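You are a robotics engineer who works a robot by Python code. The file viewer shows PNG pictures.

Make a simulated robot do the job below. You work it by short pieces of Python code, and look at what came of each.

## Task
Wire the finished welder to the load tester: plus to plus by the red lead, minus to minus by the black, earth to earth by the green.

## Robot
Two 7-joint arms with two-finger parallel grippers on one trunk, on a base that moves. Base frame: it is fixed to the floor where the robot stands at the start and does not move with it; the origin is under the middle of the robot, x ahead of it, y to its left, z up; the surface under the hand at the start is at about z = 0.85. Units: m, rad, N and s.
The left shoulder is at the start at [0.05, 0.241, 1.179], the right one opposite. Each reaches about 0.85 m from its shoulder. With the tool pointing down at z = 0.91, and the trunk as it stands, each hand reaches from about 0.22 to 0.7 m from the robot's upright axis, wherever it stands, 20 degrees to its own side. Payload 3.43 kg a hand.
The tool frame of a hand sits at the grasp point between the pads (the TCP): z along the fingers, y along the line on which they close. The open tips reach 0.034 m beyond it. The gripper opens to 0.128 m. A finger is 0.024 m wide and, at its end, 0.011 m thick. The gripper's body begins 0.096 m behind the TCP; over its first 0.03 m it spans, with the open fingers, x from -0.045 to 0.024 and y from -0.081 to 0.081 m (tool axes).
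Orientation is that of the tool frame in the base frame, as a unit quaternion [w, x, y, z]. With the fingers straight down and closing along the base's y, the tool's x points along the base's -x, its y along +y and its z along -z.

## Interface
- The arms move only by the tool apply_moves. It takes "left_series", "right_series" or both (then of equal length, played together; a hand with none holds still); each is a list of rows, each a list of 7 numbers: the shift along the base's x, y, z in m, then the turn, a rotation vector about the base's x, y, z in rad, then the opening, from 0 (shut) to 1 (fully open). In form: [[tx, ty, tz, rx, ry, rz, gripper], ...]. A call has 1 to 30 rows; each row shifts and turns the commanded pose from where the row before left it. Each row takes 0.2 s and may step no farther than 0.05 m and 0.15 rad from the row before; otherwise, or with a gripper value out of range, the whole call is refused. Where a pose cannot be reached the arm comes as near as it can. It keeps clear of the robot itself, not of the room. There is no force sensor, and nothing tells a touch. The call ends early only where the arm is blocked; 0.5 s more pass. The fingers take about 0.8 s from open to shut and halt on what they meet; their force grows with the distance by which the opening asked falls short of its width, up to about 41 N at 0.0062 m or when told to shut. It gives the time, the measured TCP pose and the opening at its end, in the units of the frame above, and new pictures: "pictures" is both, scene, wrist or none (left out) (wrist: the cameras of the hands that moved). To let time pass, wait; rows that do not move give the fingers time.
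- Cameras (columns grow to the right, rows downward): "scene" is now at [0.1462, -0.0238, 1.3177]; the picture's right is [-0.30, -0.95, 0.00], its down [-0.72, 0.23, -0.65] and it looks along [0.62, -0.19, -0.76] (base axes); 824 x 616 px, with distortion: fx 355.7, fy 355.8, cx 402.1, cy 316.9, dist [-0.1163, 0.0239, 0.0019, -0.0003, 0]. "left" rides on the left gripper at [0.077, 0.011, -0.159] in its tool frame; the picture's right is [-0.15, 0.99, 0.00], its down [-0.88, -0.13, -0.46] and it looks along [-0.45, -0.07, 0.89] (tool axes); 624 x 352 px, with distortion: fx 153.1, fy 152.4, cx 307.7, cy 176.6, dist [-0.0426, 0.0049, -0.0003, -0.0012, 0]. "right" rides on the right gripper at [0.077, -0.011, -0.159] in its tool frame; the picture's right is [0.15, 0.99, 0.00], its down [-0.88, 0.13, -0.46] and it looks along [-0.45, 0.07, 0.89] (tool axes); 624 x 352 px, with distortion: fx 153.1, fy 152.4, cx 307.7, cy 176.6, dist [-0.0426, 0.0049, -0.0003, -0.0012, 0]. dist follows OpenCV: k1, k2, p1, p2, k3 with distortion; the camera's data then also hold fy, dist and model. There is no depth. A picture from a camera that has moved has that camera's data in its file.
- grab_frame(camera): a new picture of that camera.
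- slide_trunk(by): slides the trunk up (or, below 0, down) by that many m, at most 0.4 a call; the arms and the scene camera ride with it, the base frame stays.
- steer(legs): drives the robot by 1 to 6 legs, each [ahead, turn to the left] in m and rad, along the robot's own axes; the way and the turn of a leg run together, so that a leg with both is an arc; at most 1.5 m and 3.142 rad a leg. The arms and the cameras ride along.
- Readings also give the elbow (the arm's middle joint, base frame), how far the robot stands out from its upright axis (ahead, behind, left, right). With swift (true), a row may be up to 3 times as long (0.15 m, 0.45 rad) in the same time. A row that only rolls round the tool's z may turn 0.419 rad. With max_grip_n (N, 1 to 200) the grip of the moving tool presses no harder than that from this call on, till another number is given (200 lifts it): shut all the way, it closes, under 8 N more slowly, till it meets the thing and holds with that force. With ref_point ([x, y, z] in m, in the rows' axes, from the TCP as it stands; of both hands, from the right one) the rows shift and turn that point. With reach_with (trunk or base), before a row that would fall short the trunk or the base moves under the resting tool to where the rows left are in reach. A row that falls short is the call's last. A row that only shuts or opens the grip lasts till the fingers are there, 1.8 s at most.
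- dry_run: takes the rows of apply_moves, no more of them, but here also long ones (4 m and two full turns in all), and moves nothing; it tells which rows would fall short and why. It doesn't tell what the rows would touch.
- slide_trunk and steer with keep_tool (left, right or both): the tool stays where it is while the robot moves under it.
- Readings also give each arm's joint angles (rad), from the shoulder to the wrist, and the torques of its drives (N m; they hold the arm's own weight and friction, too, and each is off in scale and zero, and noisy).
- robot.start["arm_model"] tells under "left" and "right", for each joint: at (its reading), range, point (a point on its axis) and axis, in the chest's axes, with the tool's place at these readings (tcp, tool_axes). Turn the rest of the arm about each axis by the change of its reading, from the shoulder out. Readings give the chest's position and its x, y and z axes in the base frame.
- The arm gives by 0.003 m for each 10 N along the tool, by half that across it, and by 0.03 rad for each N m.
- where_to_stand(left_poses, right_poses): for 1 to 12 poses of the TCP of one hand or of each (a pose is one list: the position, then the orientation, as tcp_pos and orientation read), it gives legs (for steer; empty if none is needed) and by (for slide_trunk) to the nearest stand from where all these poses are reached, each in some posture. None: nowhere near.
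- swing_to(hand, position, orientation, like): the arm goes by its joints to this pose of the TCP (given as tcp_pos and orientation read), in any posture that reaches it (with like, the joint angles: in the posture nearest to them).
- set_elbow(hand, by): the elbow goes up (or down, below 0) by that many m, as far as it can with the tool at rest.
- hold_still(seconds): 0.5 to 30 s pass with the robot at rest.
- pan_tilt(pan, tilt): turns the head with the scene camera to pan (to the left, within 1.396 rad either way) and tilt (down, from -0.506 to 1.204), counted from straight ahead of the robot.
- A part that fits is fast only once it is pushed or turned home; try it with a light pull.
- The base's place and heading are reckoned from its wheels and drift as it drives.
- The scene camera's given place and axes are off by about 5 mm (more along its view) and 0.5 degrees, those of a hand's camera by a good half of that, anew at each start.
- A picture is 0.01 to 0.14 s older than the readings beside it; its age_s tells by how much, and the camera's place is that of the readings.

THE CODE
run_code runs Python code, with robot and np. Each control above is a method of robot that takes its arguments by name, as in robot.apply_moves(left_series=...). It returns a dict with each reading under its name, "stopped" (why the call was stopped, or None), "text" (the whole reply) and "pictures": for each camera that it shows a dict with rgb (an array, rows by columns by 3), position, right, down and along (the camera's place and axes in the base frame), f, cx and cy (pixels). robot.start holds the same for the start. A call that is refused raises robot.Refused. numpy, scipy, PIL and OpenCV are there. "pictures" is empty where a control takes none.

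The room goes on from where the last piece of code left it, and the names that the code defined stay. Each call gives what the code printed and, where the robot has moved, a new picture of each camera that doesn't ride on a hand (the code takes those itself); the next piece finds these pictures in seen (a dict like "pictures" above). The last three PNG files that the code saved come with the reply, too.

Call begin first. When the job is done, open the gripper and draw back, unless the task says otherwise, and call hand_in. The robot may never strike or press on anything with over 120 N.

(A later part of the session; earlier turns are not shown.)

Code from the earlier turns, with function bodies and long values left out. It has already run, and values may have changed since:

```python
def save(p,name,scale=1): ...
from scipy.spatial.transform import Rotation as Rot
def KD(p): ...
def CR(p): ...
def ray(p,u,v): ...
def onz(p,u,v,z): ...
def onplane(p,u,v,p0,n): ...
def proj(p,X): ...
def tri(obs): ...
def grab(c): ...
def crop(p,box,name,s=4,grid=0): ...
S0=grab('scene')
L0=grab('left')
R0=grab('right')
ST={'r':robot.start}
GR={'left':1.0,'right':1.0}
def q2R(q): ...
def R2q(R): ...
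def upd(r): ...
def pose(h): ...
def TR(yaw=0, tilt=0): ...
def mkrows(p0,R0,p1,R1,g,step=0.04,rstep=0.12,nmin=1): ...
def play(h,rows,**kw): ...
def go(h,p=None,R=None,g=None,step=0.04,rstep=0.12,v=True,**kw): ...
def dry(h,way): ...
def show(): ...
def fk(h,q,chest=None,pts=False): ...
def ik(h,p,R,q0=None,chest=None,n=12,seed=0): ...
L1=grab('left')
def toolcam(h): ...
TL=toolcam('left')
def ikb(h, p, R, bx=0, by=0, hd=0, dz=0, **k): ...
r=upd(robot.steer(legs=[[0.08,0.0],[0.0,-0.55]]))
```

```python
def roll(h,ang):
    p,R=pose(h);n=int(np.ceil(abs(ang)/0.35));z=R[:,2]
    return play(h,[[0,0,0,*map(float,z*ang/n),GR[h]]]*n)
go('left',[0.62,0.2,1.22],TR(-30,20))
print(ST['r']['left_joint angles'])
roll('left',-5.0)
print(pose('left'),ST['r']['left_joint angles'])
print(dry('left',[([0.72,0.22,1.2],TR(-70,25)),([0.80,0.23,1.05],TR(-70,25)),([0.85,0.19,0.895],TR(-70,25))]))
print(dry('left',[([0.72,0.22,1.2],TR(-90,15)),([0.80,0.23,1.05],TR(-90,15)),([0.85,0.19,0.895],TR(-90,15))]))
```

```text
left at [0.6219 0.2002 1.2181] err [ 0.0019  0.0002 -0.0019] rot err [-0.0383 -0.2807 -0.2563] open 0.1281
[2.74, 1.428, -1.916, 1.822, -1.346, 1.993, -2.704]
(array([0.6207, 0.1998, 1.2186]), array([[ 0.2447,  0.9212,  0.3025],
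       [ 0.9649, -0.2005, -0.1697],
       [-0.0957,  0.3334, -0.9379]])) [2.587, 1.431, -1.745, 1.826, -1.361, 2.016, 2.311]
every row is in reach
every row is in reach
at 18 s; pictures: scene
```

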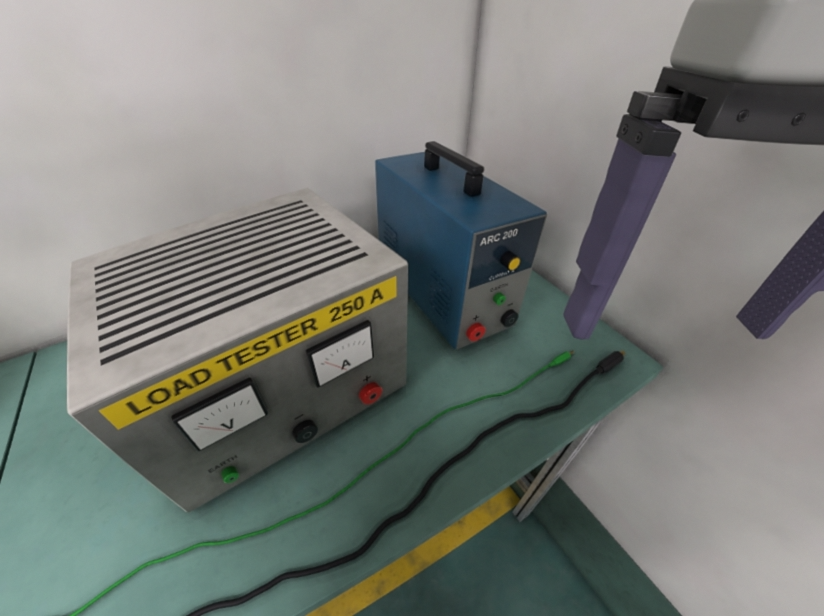

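```python
r=upd(robot.pan_tilt(pan=0.75,tilt=0.6))
Rg=Rot.from_euler('y',-10,degrees=True).as_matrix()@TR(-88,15)
go('left',[0.72,0.21,1.18],Rg,g=0.45)
go('left',[0.80,0.20,1.08],Rg)
L2=grab('left');save(L2,'left.png',2)
show()
```

```text
left at [0.7198 0.2129 1.1809] err [-0.0002  0.0029  0.0009] rot err [-0.2416  0.0249 -0.049 ] open 0.0581
left at [0.8035 0.199  1.0811] err [ 0.0035 -0.001   0.0011] rot err [ 0.0937 -0.1546 -0.1589] open 0.0581
stopped None
time 22.0
left_tcp_pos [0.8035, 0.199, 1.0811]
left_orientation [0.156, 0.695, 0.701, -0.029]
left_opening 0.0581
left_joint angles [2.215, 1.204, -2.07, 1.138, -1.258, 1.487, 2.023]
left_joint torques [8.45, -4.56, 4.11, -0.6, 0.01, -0.49, 0.06]
left_elbow [0.4861, 0.3657, 1.2448]
right_tcp_pos [0.259, -0.3271, 1.1865]
right_orientation [0.0, 0.27, 0.963, 0.001]
right_opening 0.1282
right_joint angles [2.012, 0.777, -1.216, 1.967, -0.97, 2.016, -1.752]
right_joint torques [9.24, -2.34, 5.84, -3.05, 0.01, -0.07, 0.04]
right_elbow [0.0701, -0.5136, 1.2837]
left joints allow a turn about the tool's z of [5.061, -0.873]
trunk travel left (down, up) [-0.349, 0.052]
robot x, y, heading [0.0812, 0.0002, -0.548]
stands out [0.563, 0.28, 0.662, 0.512]
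chest position [0.0802, -0.0007, 1.1762]
head pan, tilt [0.75, 0.599]
at 22 s; pictures: scene, left.png
```

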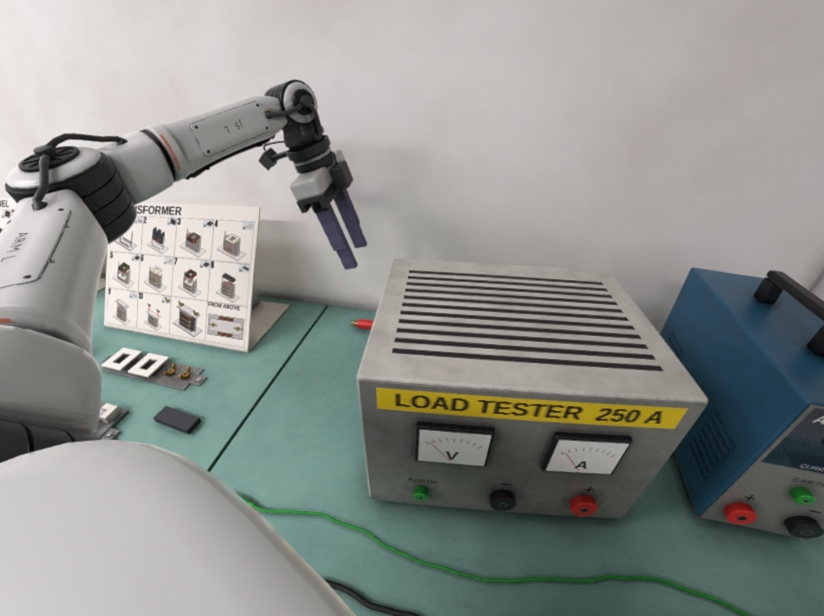

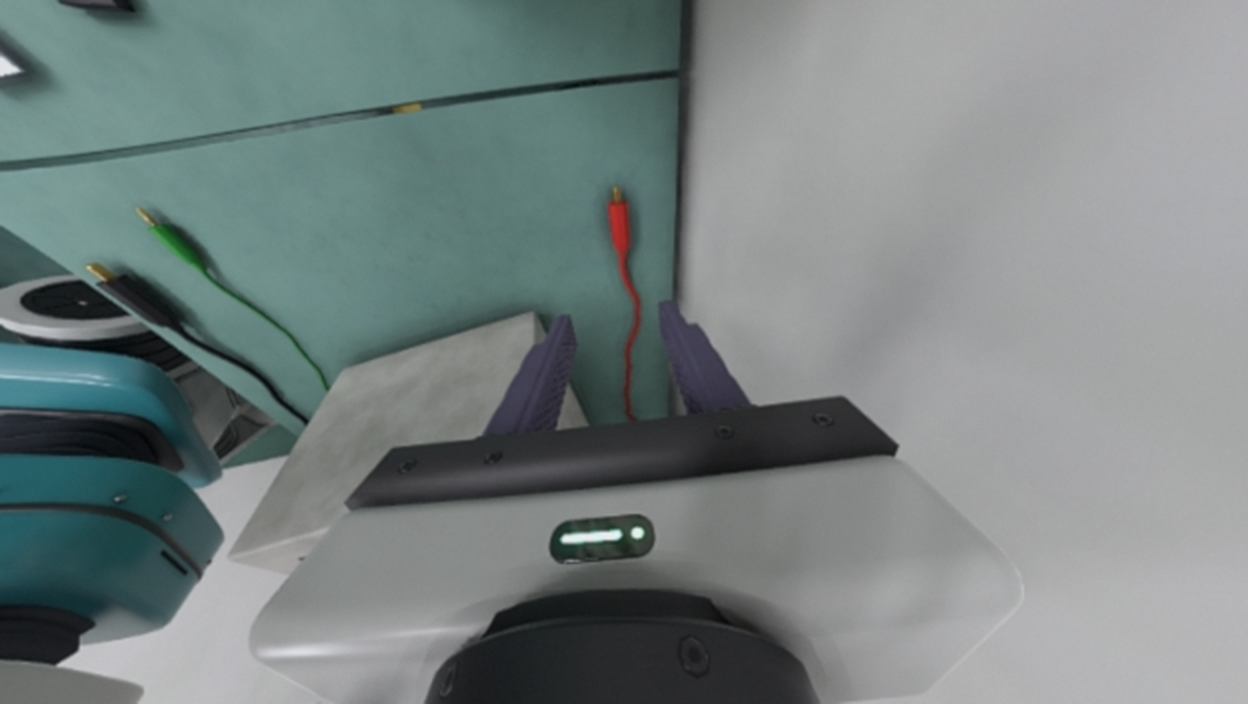

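```python
S3=grab('scene')
go('left',[0.81,0.15,1.12],Rot.from_euler('y',-10,degrees=True).as_matrix()@TR(-88,42))
L3=grab('left');crop(L3,(200,20,420,240),'a.png',5,20)
go('left',[0.83,0.20,0.97],Rg)
L4=grab('left');crop(L4,(200,20,420,240),'b.png',5,20)
crop(L2,(200,20,420,240),'c.png',5,20)
```

```text
left at [0.8086 0.1485 1.1192] err [-0.0014 -0.0015 -0.0008] rot err [ 0.236  -0.0589  0.3256] open 0.0581
left at [0.8267 0.2001 0.9688] err [-0.0033  0.0001 -0.0012] rot err [-0.0647  0.1823 -0.1363] open 0.0581
at 24 s; pictures: scene, a.png, b.png, c.png
```

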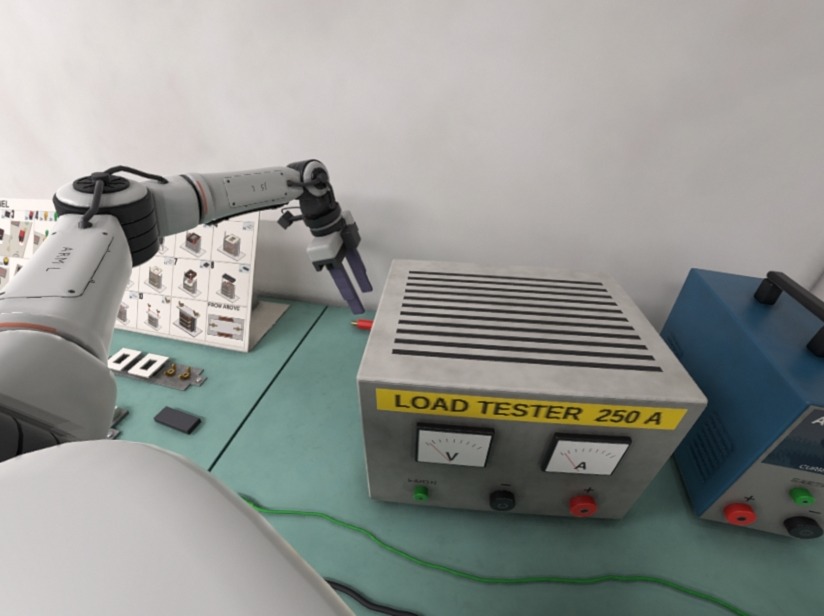

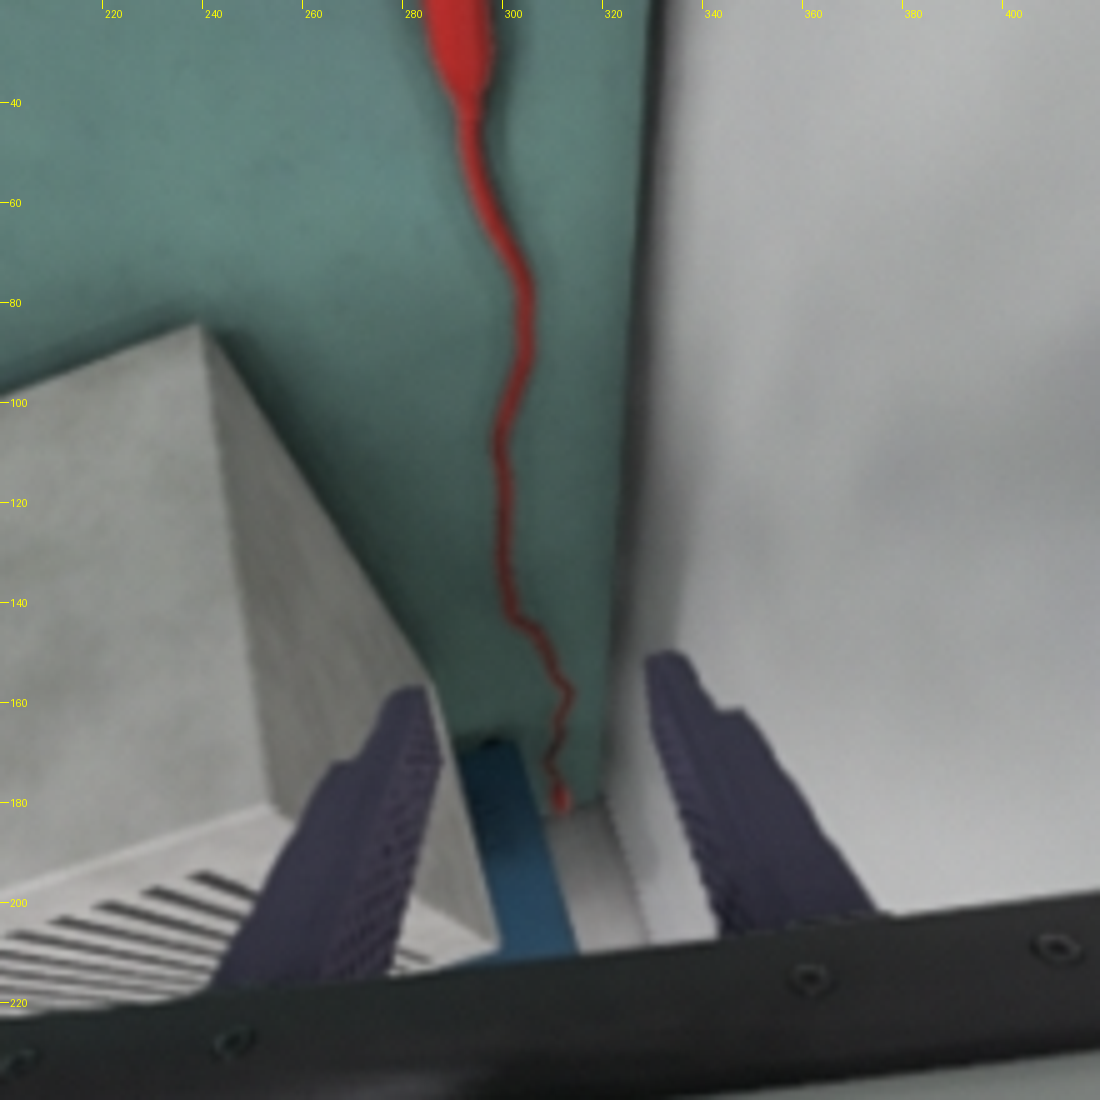

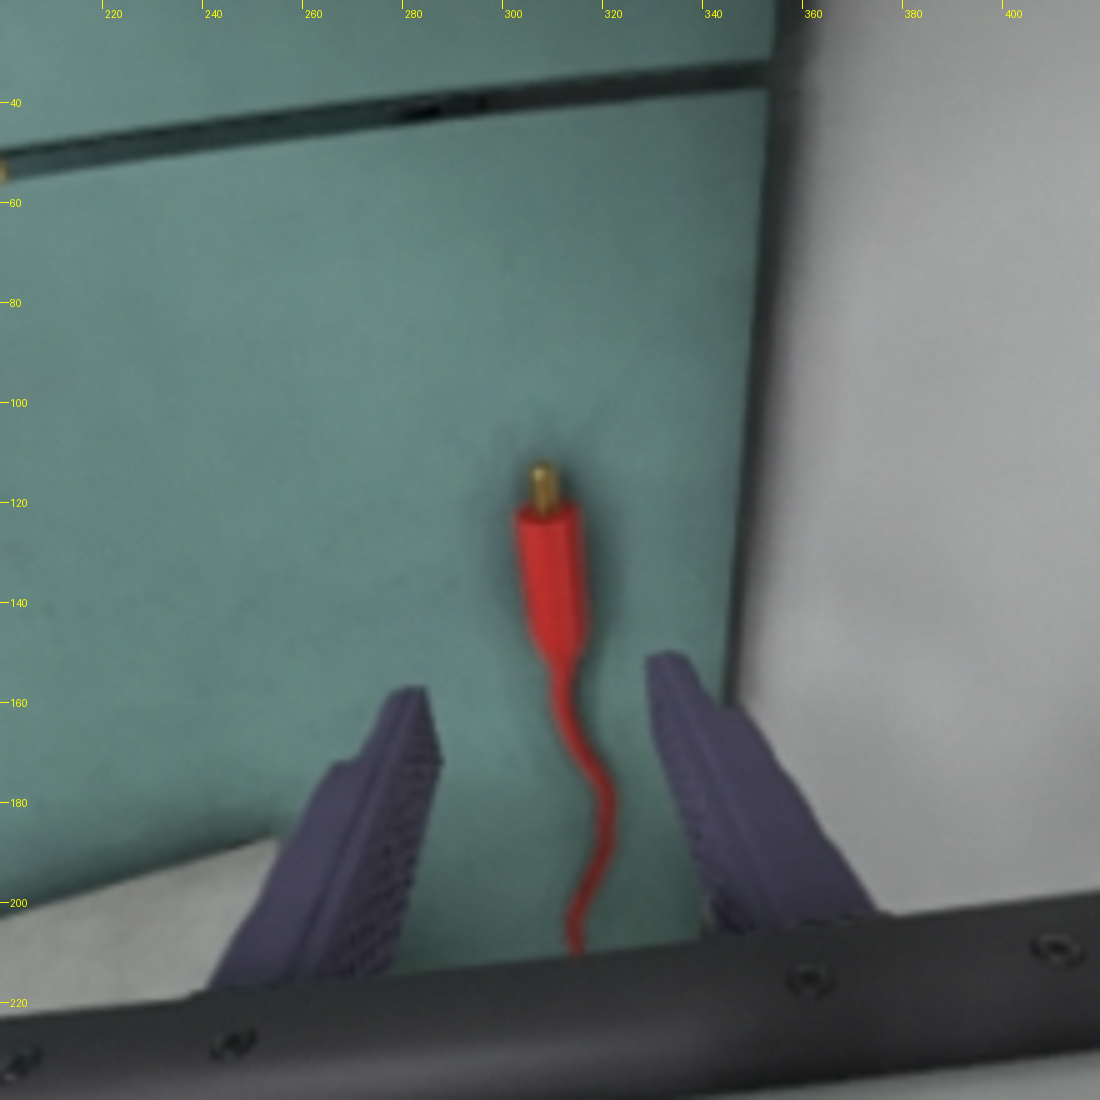

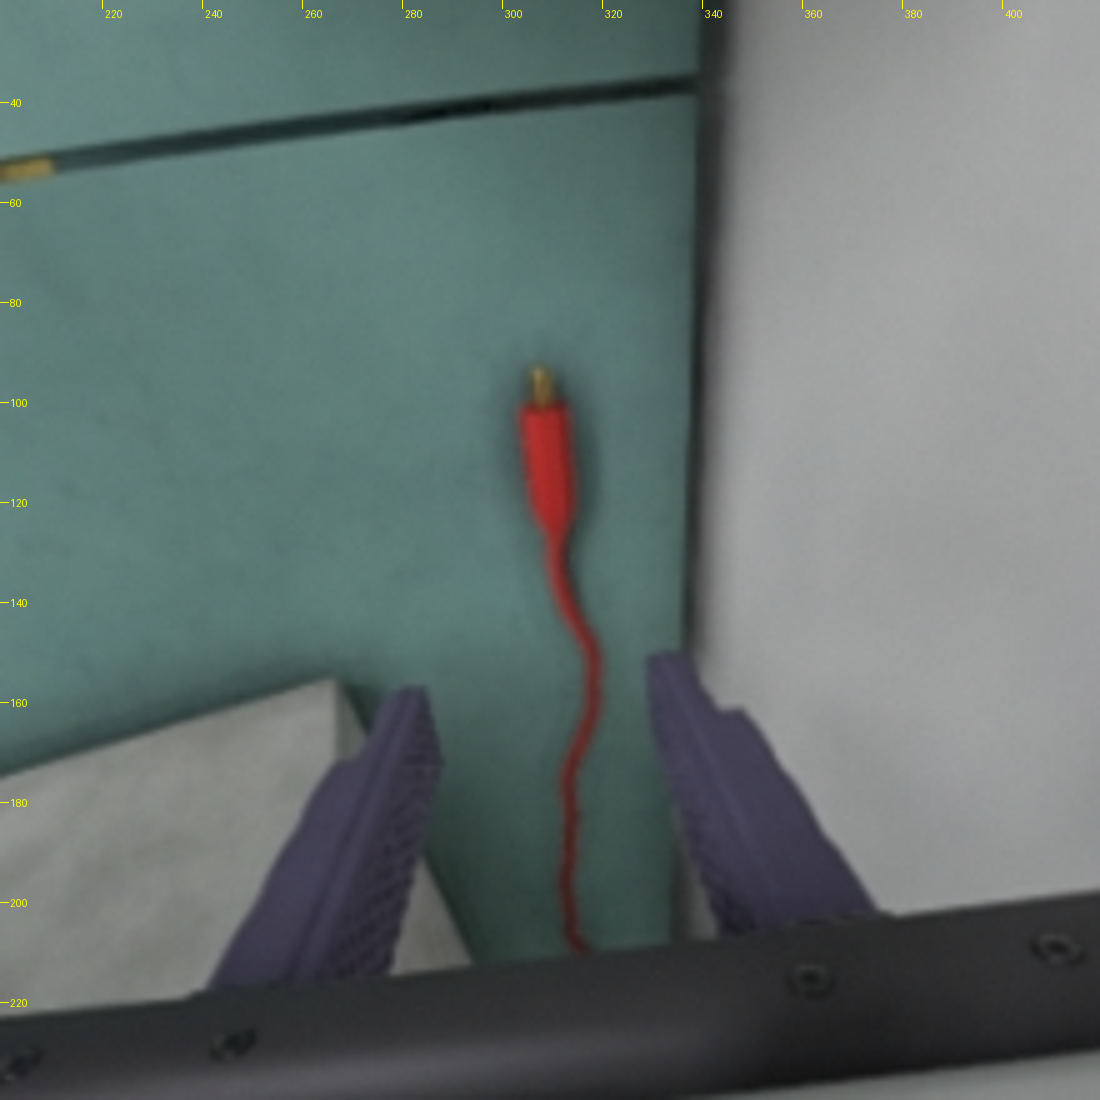

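```python
S4=grab('scene')
crop(S4,(300,270,400,350),'a.png',10,10)
print('tip',tri([(L4,307.7,111.5),(L2,307,92.5),(S4,350.5,322.5)]))
print('tip LL',tri([(L4,307.7,111.5),(L2,307,92.5)]))
print('tip L1',tri([(L4,307.7,111.5),(L2,307,92.5),(L1,293.5,100)]))
print('neck',tri([(L4,311.3,152.5),(L2,310,126.5),(L3,292.7,41)]))
print('corner',tri([(L4,255,186.5),(L2,266,155),(L3,239,84)]))
print('seam',tri([(L4,353,34),(L2,338.5,36),(S4,327,306.5)]))
for z in [0.86,0.865,0.87]:print(z,onz(L4,307.7,111.5,z),onz(L4,311.3,152.5,z))
print('back edge',onz(L4,349,110,0.855),'far plug',onz(L3,311.5,179,0.866),'welder back',onz(L3,302,168,0.86))
```

```text
tip (array([0.8511, 0.2338, 0.8712]), [0.0016132317395589962, 0.00096497867366418, 0.0022419559206248983])
tip LL (array([0.8526, 0.2311, 0.8586]), [0.00018188009302419977, 0.00018188009302412393])
tip L1 (array([0.8523, 0.2312, 0.8626]), [0.0011838199778477863, 0.0009667345160016219, 0.002087417061691128])
neck (array([0.8529, 0.1497, 0.8522]), [0.0007168892973361507, 0.0017128365893179435, 0.002272887237258429])
corner (array([0.7268, 0.1001, 0.8581]), [0.0009452641868735517, 0.0007333724534209593, 0.001591959106177903])
seam (array([0.9206, 0.3176, 0.8616]), [0.0003690111802768363, 0.0006225697632357, 0.00041380493614167545])
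0.86 [0.8526 0.2315 0.86  ] [0.8509 0.1552 0.86  ]
0.865 [0.8517 0.2333 0.865 ] [0.8501 0.1585 0.865 ]
0.87 [0.8508 0.2351 0.87  ] [0.8492 0.1619 0.87  ]
back edge [0.9237 0.22   0.855 ] far plug [ 0.8508 -0.564   0.866 ] welder back [ 0.8117 -0.3866  0.86  ]
at 24 s; pictures: a.png
```

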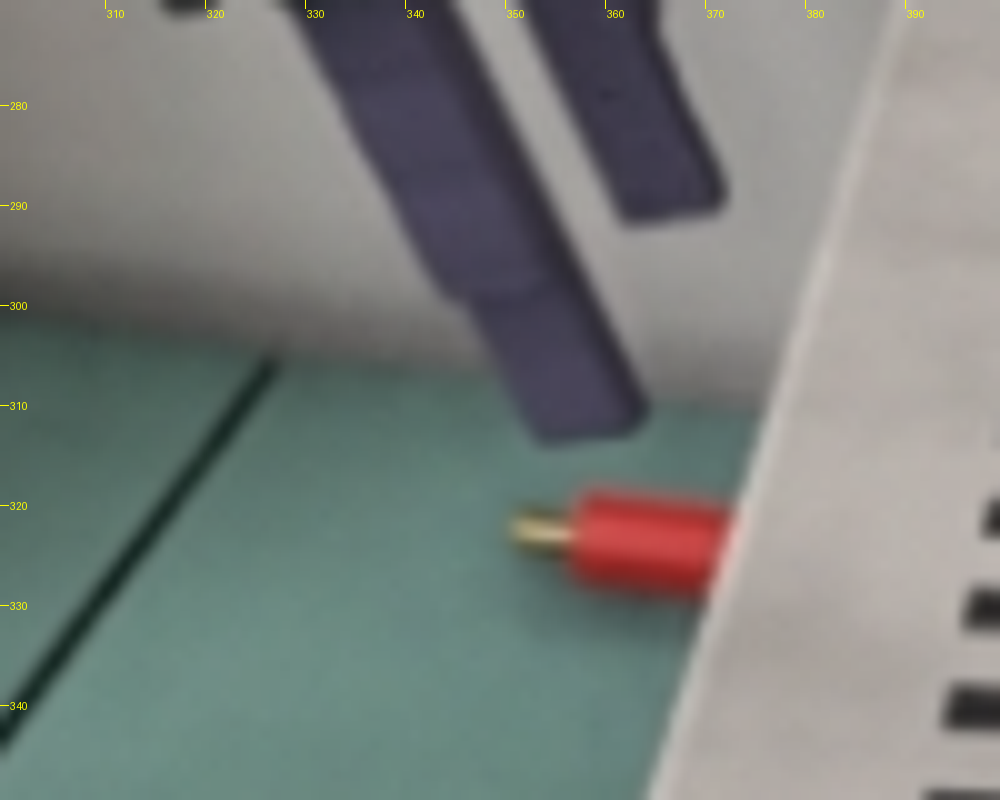

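```python
def gotip(h,tip,R,**k): return go(h,np.array(tip)-0.034*R[:,2],R,**k)
def tip(h):
    p,R=pose(h);return p+0.034*R[:,2]
Rg=Rot.from_euler('y',-5,degrees=True).as_matrix()@TR(-90,13)
print(dry('left',[(np.array([0.85,0.192,0.861])-0.034*Rg[:,2],Rg)]))
gotip('left',[0.848,0.194,0.90],Rg,g=0.35,step=0.02)
gotip('left',[0.851,0.192,0.875],Rg,step=0.01)
L5=grab('left');crop(L5,(230,80,390,220),'a.png',6,20)
S5=grab('scene');crop(S5,(300,270,400,350),'b.png',10,10)
print(tip('left'),ST['r']['left_joint torques'])
```

```text
every row is in reach
left at [0.8469 0.2014 0.9334] err [ 0.0018 -0.0002  0.0004] rot err [-0.3281 -0.0456  0.0714] open 0.0449
left at [0.8483 0.1981 0.9081] err [ 0.0002 -0.0015  0.0001] rot err [ 0.2485  0.1871 -0.0115] open 0.0449
[0.8511 0.1906 0.8751] [10.57, -0.6, 2.38, -1.66, 0.02, -0.22, 0.05]
at 27 s; pictures: scene, a.png, b.png
```

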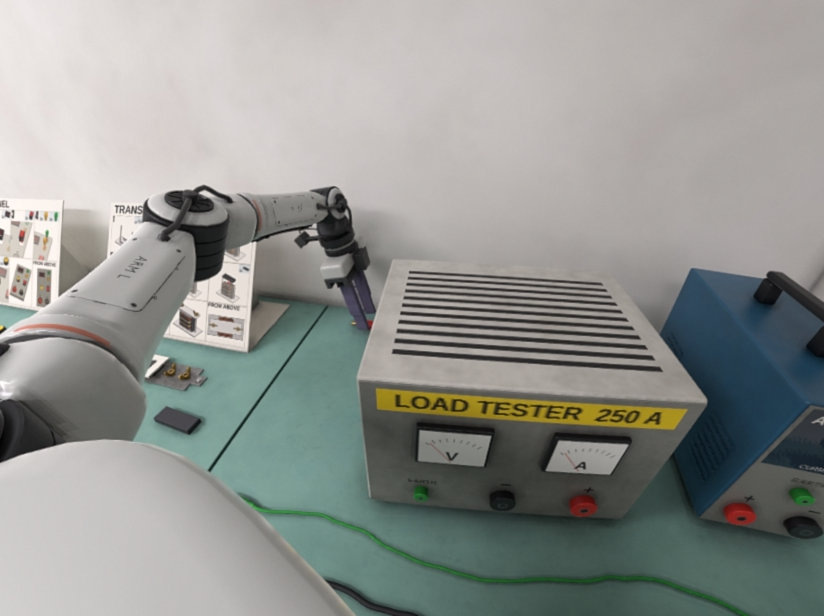

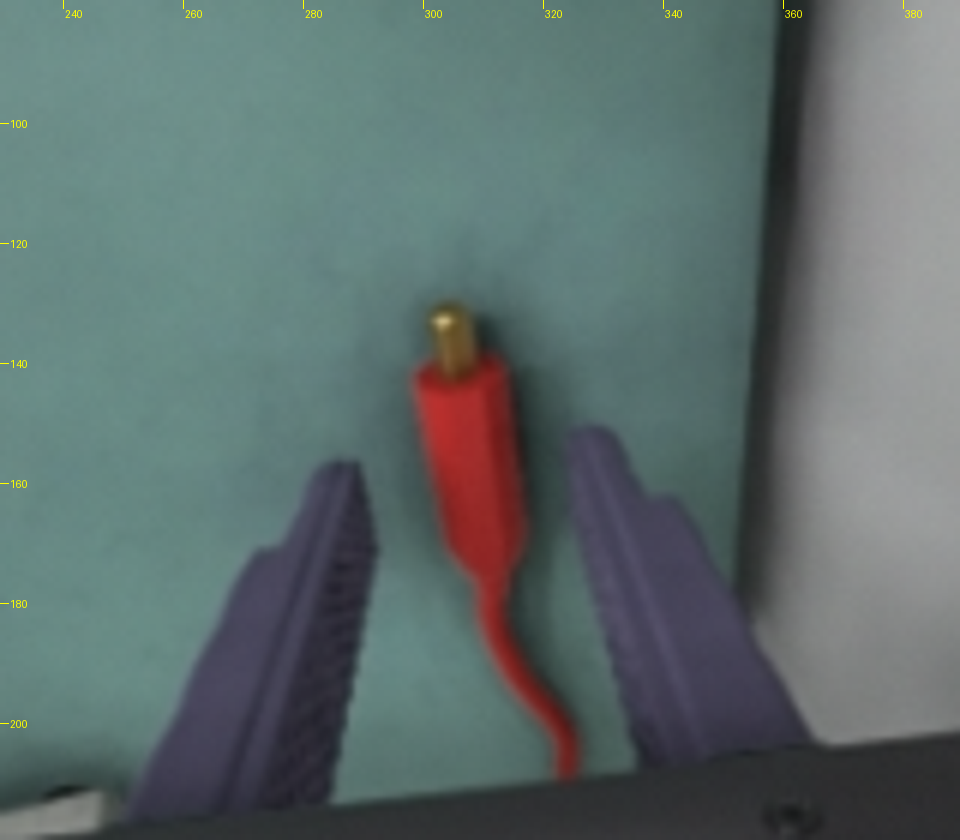

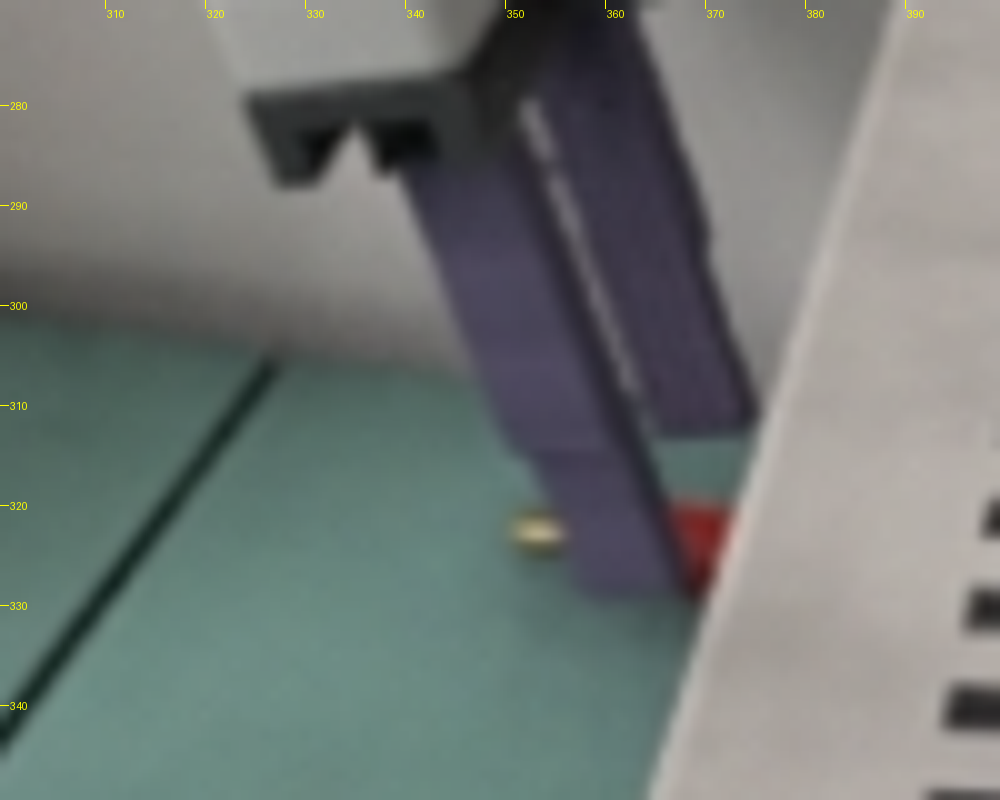

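```python
def rel(h,d=(0,0,0),rv=(0,0,0),g=None,n=1,**k):
    if g is not None: GR[h]=g
    return play(h,[[*(float(x)/n for x in d),*(float(x)/n for x in rv),float(GR[h])]]*n,**k)
for dz in [0.008,0.004,0.003,0.002]:
    rel('left',(0,0,-dz));print(tip('left'),ST['r']['left_joint torques'])
```

```text
[0.8518 0.1909 0.8685] [10.16, -0.44, 2.79, -1.9, 0.19, -0.28, -0.03]
[0.8512 0.1919 0.8645] [10.2, -0.12, 2.87, -2.07, 0.18, -0.23, 0.03]
[0.8511 0.1915 0.8609] [10.38, -0.82, 2.51, -2.2, 0.17, -0.21, 0.02]
[0.8513 0.1915 0.859 ] [10.14, -0.51, 2.42, -1.93, 0.17, -0.23, 0.03]
at 29 s; pictures: scene
```

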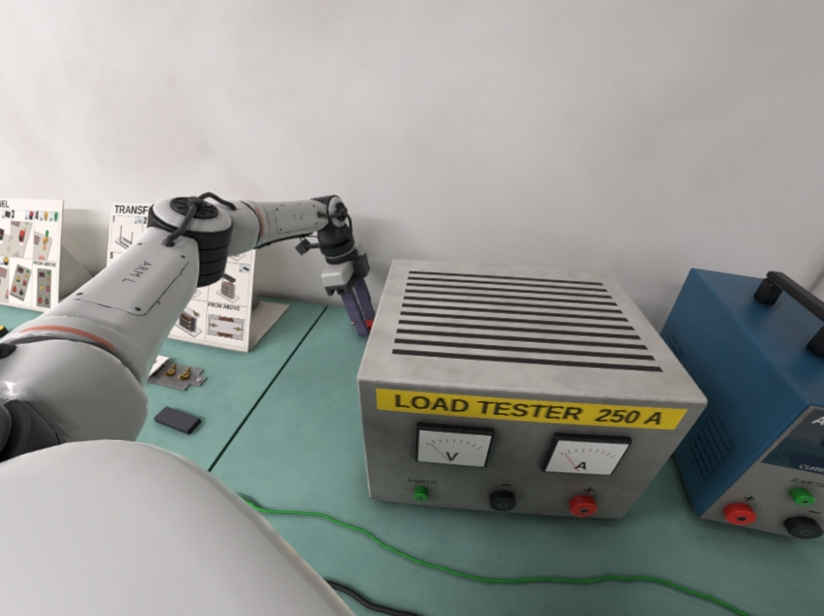

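```python
def lowest(h):
    p,R=pose(h);w=ST['r'][h+'_opening']/2+0.011
    return min((p+R@np.array([sx*.012,sy*w,.034]))[2] for sx in(-1,1) for sy in(-1,1))
t0=ST['r']['left_joint torques'][0]
for i in range(5):
    rel('left',(0,0,-0.0015));t=ST['r']['left_joint torques'];print(tip('left'),round(lowest('left'),4),t)
    if t[0]<t0-1.5:break
```

```text
[0.8503 0.1922 0.8569] 0.8514 [9.9, -0.49, 2.62, -2.13, 0.18, -0.28, 0.08]
[0.8517 0.1929 0.8553] 0.8498 [9.98, -0.49, 2.64, -2.47, 0.19, -0.2, 0.0]
[0.8505 0.1924 0.8553] 0.8498 [9.53, -0.47, 2.42, -2.08, 0.18, -0.24, 0.02]
[0.8505 0.1925 0.8553] 0.8497 [8.41, -0.17, 1.8, -2.25, -0.14, 0.03, -0.05]
at 31 s; pictures: scene
```

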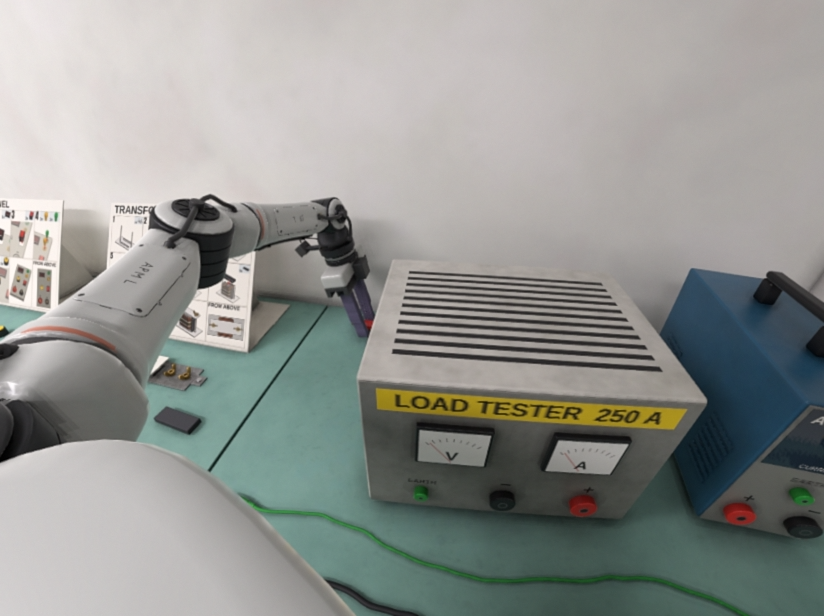

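```python
rel('left',(0,0,0.004));print(tip('left'),lowest('left'))
r=rel('left',g=0.0,max_grip_n=35);print(r['left_opening'])
rel('left',(0,0,0.04),n=3);print(ST['r']['left_opening'],tip('left'))
L5=grab('left');crop(L5,(230,80,390,220),'a.png',6,20)
```

```text
[0.85   0.1939 0.8572] 0.8517075808424803
0.0193
0.0193 [0.8495 0.1917 0.8982]
at 33 s; pictures: scene, a.png
```

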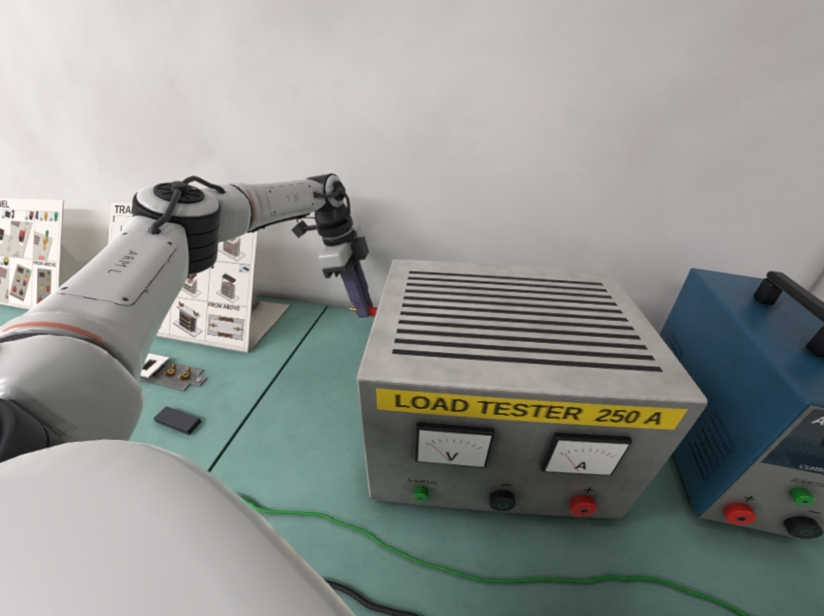

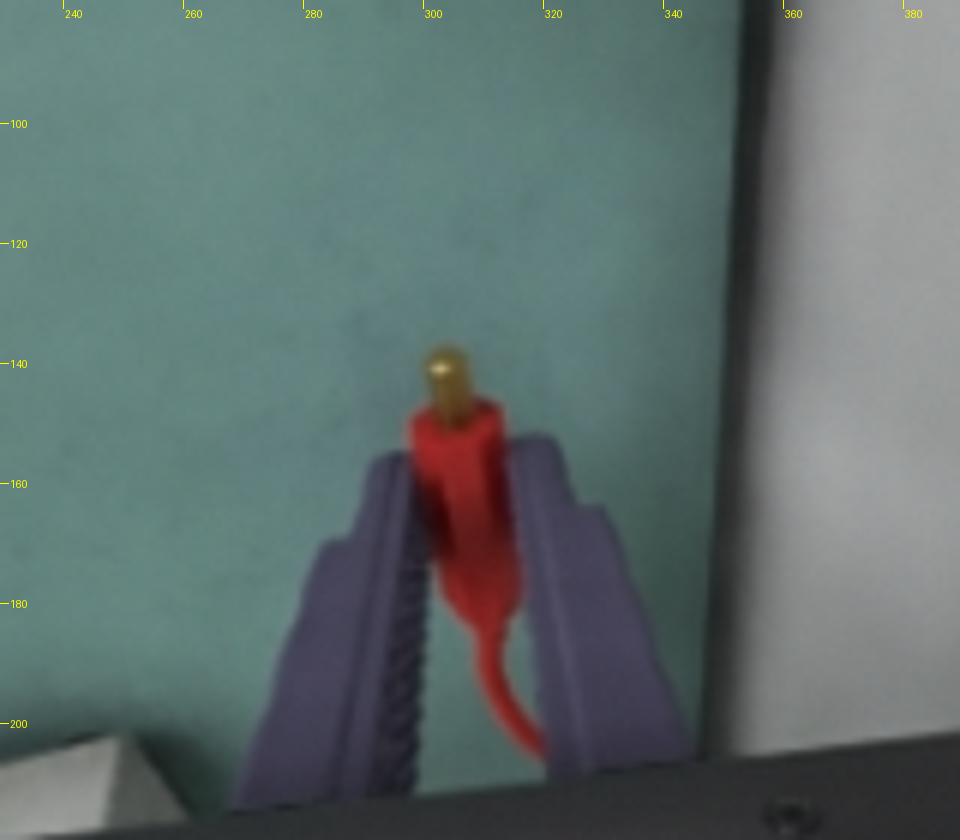

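```python
def Rzx(z,x):
    z=np.array(z,float);z/=np.linalg.norm(z);x=np.array(x,float);x-=z*(x@z);x/=np.linalg.norm(x)
    return np.stack([x,np.cross(z,x),z],1)
way=[([0.83,0.22,1.05],Rg),([0.82,0.24,1.2],Rzx([0.6,0.1,-0.8],[0.1,1,0.3])),([0.82,0.27,1.35],Rzx([1,0.2,-0.3],[0,0.6,0.8])),([0.81,0.3,1.5],Rzx([1,0.2,0.1],[0,0.3,1])),([0.78,0.33,1.65],Rzx([1,0.25,0.5],[-0.3,0.1,1]))]
print(dry('left',way))
```

```text
every row is in reach
at 33 s; pictures: scene
```

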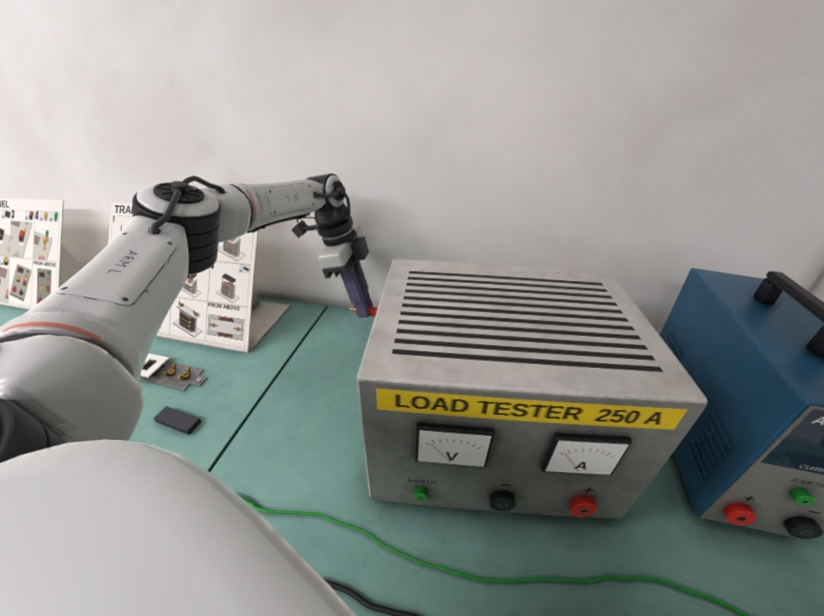

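```python
for p,R in way[:3]:
    go('left',p,R,step=0.02,rstep=0.08);print(ST['r']['left_elbow'],ST['r']['left_joint torques'])
r=upd(robot.pan_tilt(pan=0.65,tilt=0.3))
```

```text
left at [0.8314 0.2194 1.049 ] err [ 0.0014 -0.0006 -0.001 ] rot err [-0.0709  0.3186 -0.2856] open 0.0193
[0.5167, 0.3179, 1.245] [9.45, -3.52, 3.1, -1.25, 0.12, -0.3, 0.08]
left at [0.819  0.2415 1.2026] err [-0.001   0.0015  0.0026] rot err [-0.1421 -0.0251  0.1018] open 0.0193
[0.4609, 0.3854, 1.2683] [6.94, -7.39, 4.75, -1.34, -0.51, -0.74, 0.08]
left at [0.8201 0.271  1.3467] err [ 0.0001  0.001  -0.0033] rot err [ 0.2975 -0.3749 -0.0397] open 0.0193
[0.441, 0.4176, 1.241] [6.21, -7.17, 5.07, -0.88, -0.97, -1.01, 0.03]
at 42 s; pictures: scene
```

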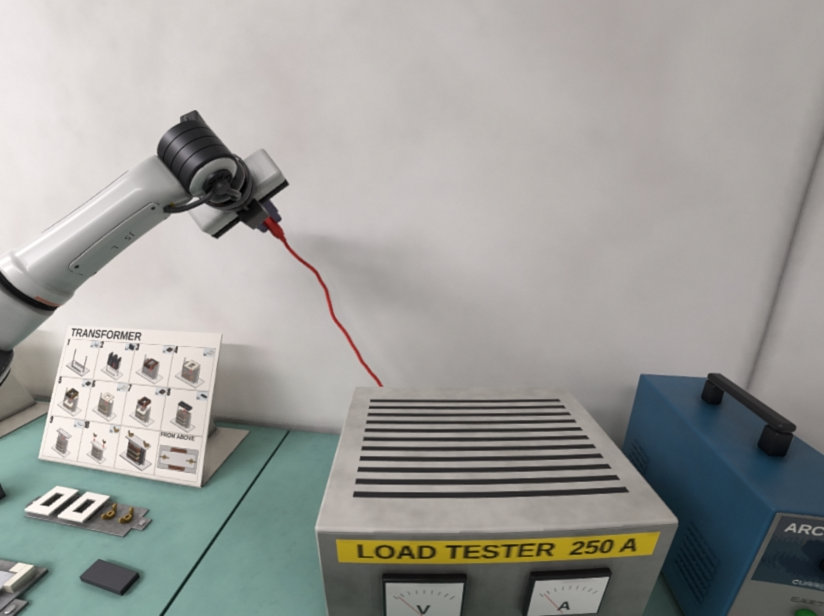

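```python
for p,R in way[3:]:
    go('left',p,R,step=0.015,rstep=0.08);print(ST['r']['left_elbow'],ST['r']['left_joint torques'])
r=upd(robot.pan_tilt(pan=0.75,tilt=0.15))
```

```text
left at [0.8104 0.2989 1.5015] err [ 0.0004 -0.0011  0.0015] rot err [-0.2626 -0.0276 -0.0846] open 0.0195
[0.4464, 0.4061, 1.2614] [5.18, -7.72, 4.08, -0.67, -0.85, -1.46, 0.03]
left at [0.7792 0.3309 1.6495] err [-0.0008  0.0009 -0.0005] rot err [-0.1339 -0.1103 -0.2612] open 0.0195
[0.4476, 0.3833, 1.2953] [5.49, -7.45, 2.83, 0.56, -0.65, -1.3, 0.13]
at 48 s; pictures: scene
```

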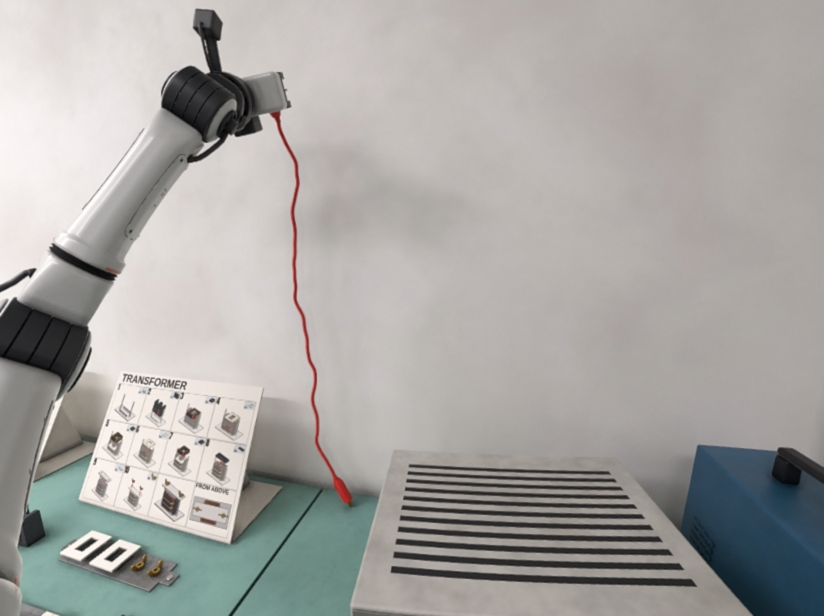

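```python
Rup=Rzx([1,0.0,0.45],[-0.3,0,1])
print(dry('left',[([0.56,0.23,1.66],Rup)]))
go('left',[0.56,0.23,1.66],Rup,step=0.012,rstep=0.05)
r=upd(robot.pan_tilt(pan=0.85,tilt=0.4))
show()
```

```text
every row is in reach
left at [0.5623 0.2281 1.6602] err [ 0.0023 -0.0019  0.0002] rot err [ 0.5376 -0.2674  0.1983] open 0.0192
stopped None
time 54.1
left_tcp_pos [0.5628, 0.23, 1.6601]
left_orientation [-0.004, 0.54, -0.002, 0.842]
left_opening 0.0192
left_joint angles [2.697, 1.119, -1.21, 1.848, -2.443, 1.562, 0.564]
left_joint torques [2.67, -5.15, 0.64, -2.22, -0.67, -1.62, 0.08]
left_elbow [0.4372, 0.3836, 1.3198]
right_tcp_pos [0.2592, -0.327, 1.1863]
right_orientation [0.0, 0.27, 0.963, 0.001]
right_opening 0.1282
right_joint angles [2.007, 0.78, -1.218, 1.974, -0.974, 2.011, -1.751]
right_joint torques [9.5, -2.08, 6.03, -3.2, -0.01, 0.01, 0.01]
right_elbow [0.0699, -0.5151, 1.282]
trunk travel left (down, up) [-0.349, 0.052]
robot x, y, heading [0.0812, 0.0002, -0.548]
stands out [0.368, 0.28, 0.58, 0.512]
chest position [0.0793, 0.0005, 1.1795]
head pan, tilt [0.85, 0.4]
at 54 s; pictures: scene
```

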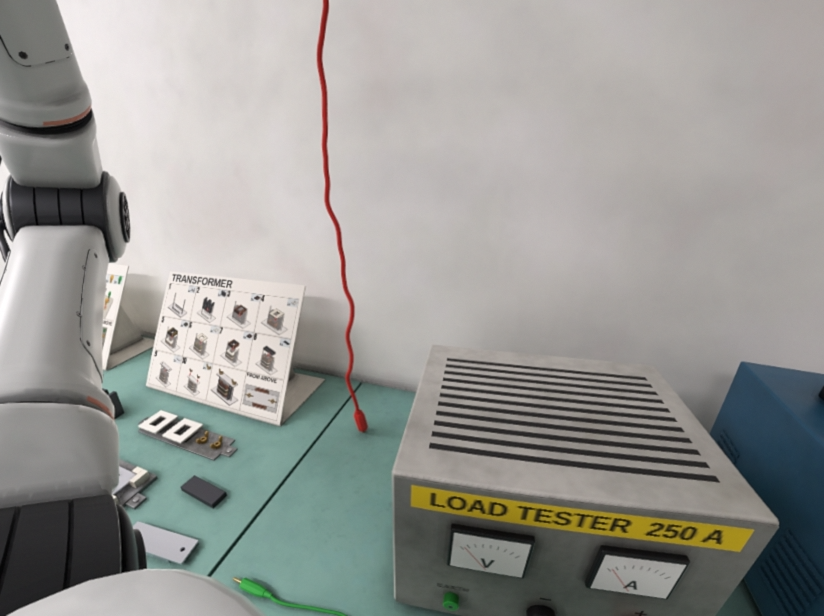

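```python
print(onz(seen['scene'],364,432,0.852))
r=upd(robot.steer(legs=[[0.0,0.548],[-0.08,0.0]],keep_tool='left'))
r=upd(robot.pan_tilt(pan=0.3,tilt=0.5))
show()
```

```text
[0.7634 0.2437 0.852 ]
stopped None
time 62.4
left_tcp_pos [0.5612, 0.2275, 1.6592]
left_orientation [-0.001, 0.541, -0.003, 0.841]
left_opening 0.0192
left_joint angles [2.276, 0.656, -1.248, 1.435, -2.567, 0.965, 0.93]
left_joint torques [9.08, -1.34, 3.41, -2.02, -0.79, -1.06, 0.06]
left_elbow [0.2432, 0.4135, 1.3502]
right_tcp_pos [0.3219, -0.1876, 1.1848]
right_orientation [-0.002, 0.004, 1.0, 0.0]
right_opening 0.1282
right_joint angles [1.998, 0.773, -1.21, 1.97, -0.976, 2.018, -1.744]
right_joint torques [9.81, -2.0, 6.27, -2.99, 0.03, -0.04, 0.02]
right_elbow [0.256, -0.4454, 1.281]
trunk travel left (down, up) [-0.35, 0.051]
robot x, y, heading [-0.0002, 0.0037, 0.003]
stands out [0.599, 0.28, 0.486, 0.511]
chest position [-0.0014, -0.0002, 1.1783]
head pan, tilt [0.302, 0.497]
at 62 s; pictures: scene
```

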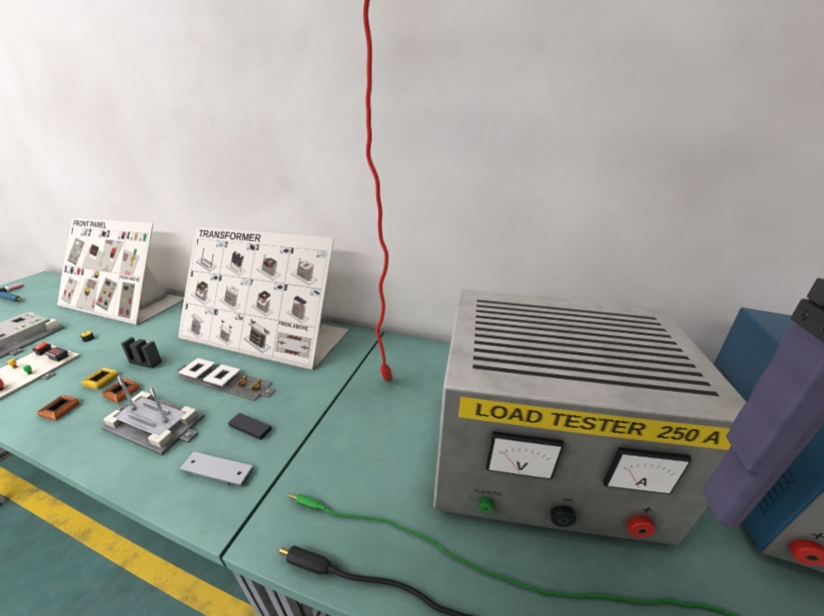

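```python
Rup=Rzx([1,0.0,0.6],[-0.3,0,1])
print(dry('left',[([0.56,0.22,1.70],Rup),([0.42,0.19,1.70],Rup),([0.41,0.16,1.80],Rup)]))
go('left',[0.56,0.22,1.69],Rup,step=0.002,rstep=0.02)
go('left',[0.50,0.21,1.70],Rup,step=0.004,rstep=0.02)
r=upd(robot.hold_still(seconds=2))
```

```text
every row is in reach
left at [0.5608 0.2189 1.69  ] err [ 0.0008 -0.0011  0.    ] rot err [0.    0.141 0.   ] open 0.0192
left at [0.4994 0.2107 1.7007] err [-0.0006  0.0007  0.0007] rot err [ 0.0432  0.141  -0.1561] open 0.0192
at 72 s; pictures: scene
```

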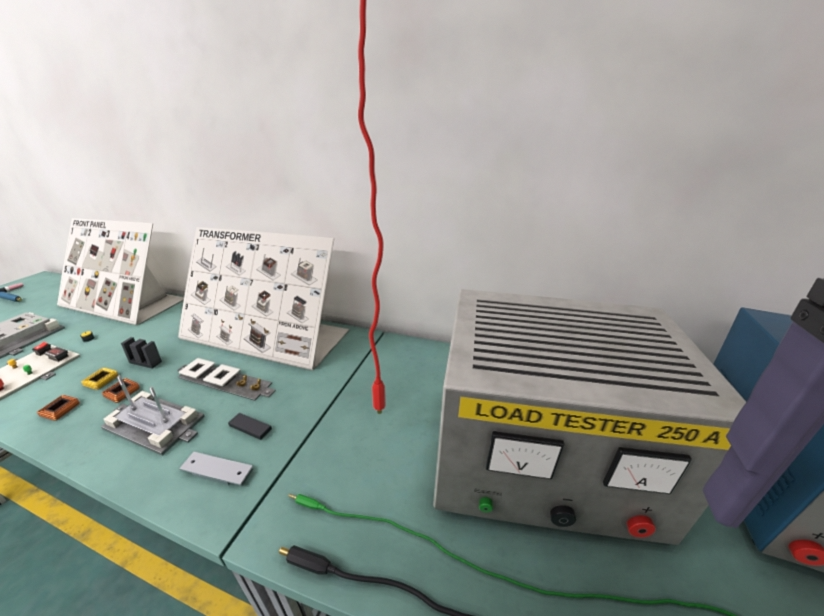

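```python
print(onz(seen['scene'],380,414,0.852))
go('left',[0.47,0.20,1.76],Rup,step=0.004,rstep=0.02)
go('left',[0.37,0.17,1.81],Rup,step=0.004,rstep=0.02)
r=upd(robot.hold_still(seconds=4))
for i in range(6):
    p=grab('scene');im=p['rgb'].astype(int);m=(im[...,0]-im[...,1]>70)&(im[...,0]-im[...,2]>70);m[:,450:]=0;m[:,:280]=0
    v,u=np.nonzero(m);k=v>v.max()-20;print(u[k].mean(),v.max())
def Rhang(hd,el=25):
    h=np.radians(hd);e=np.radians(el)
    return Rzx([np.cos(h)*np.cos(e),np.sin(h)*np.cos(e),-np.sin(e)],[0,0,1])
for hd in [45,60,75,90]:
    print(hd,ik('right',np.array([0.39,0.15,1.03]),Rhang(hd),q0=ST['r']['right_joint angles'],n=6)[0])
```

```text
[0.6408 0.2211 0.852 ]
left at [0.471  0.2005 1.7582] err [ 0.001   0.0005 -0.0018] rot err [ 0.1995 -0.2146 -0.1129] open 0.0192
left at [0.3696 0.1696 1.8098] err [-0.0004 -0.0004 -0.0002] rot err [-0.3124  0.0413 -0.0865] open 0.0192
367.70877192982454 422
367.70877192982454 422
367.70877192982454 422
367.7237762237762 422
367.70877192982454 422
367.70877192982454 422
45 (np.float64(0.0), 0.3008569250765536, array([ 1.4283,  0.1878, -1.6475,  2.2124,  0.2844, -1.2737, -1.7158]), array([ 0.3532, -0.2793,  1.1327]))
60 (np.float64(0.0), 0.3238147931234696, array([ 1.482 ,  0.3509, -1.6701,  2.1895,  0.3938, -0.8542, -1.8997]), array([ 0.3447, -0.3289,  1.1496]))
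75 (np.float64(0.0), 0.43347682879872806, array([ 1.7208,  0.4019, -1.8862,  2.0798,  0.4813, -0.3526, -1.9308]), array([ 0.3384, -0.3448,  1.2156]))
90 (np.float64(0.0), 0.612741751270852, array([ 1.5138,  0.4505, -1.6633,  1.9005, -1.3517,  0.3601, -0.3372]), array([ 0.3352, -0.3581,  1.1598]))
at 87 s; pictures: scene
```

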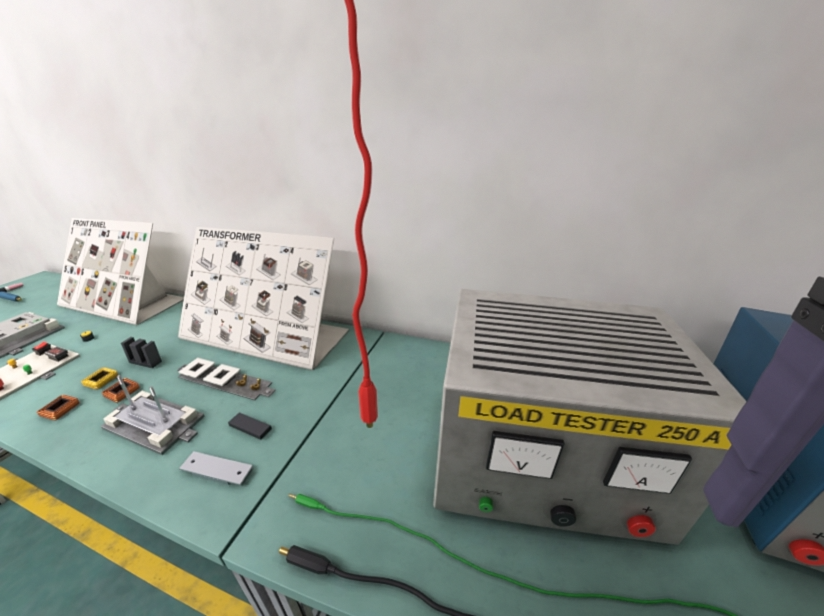

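```python
S6=grab('scene');R1=grab('right');save(R1,'right.png',2)
for z in [0.98,1.0,1.02]: print(onz(S6,370,428,z))
```

```text
[0.4862 0.1748 0.98  ]
[0.4685 0.1669 1.    ]
[0.4507 0.1589 1.02  ]
at 87 s; pictures: right.png
```

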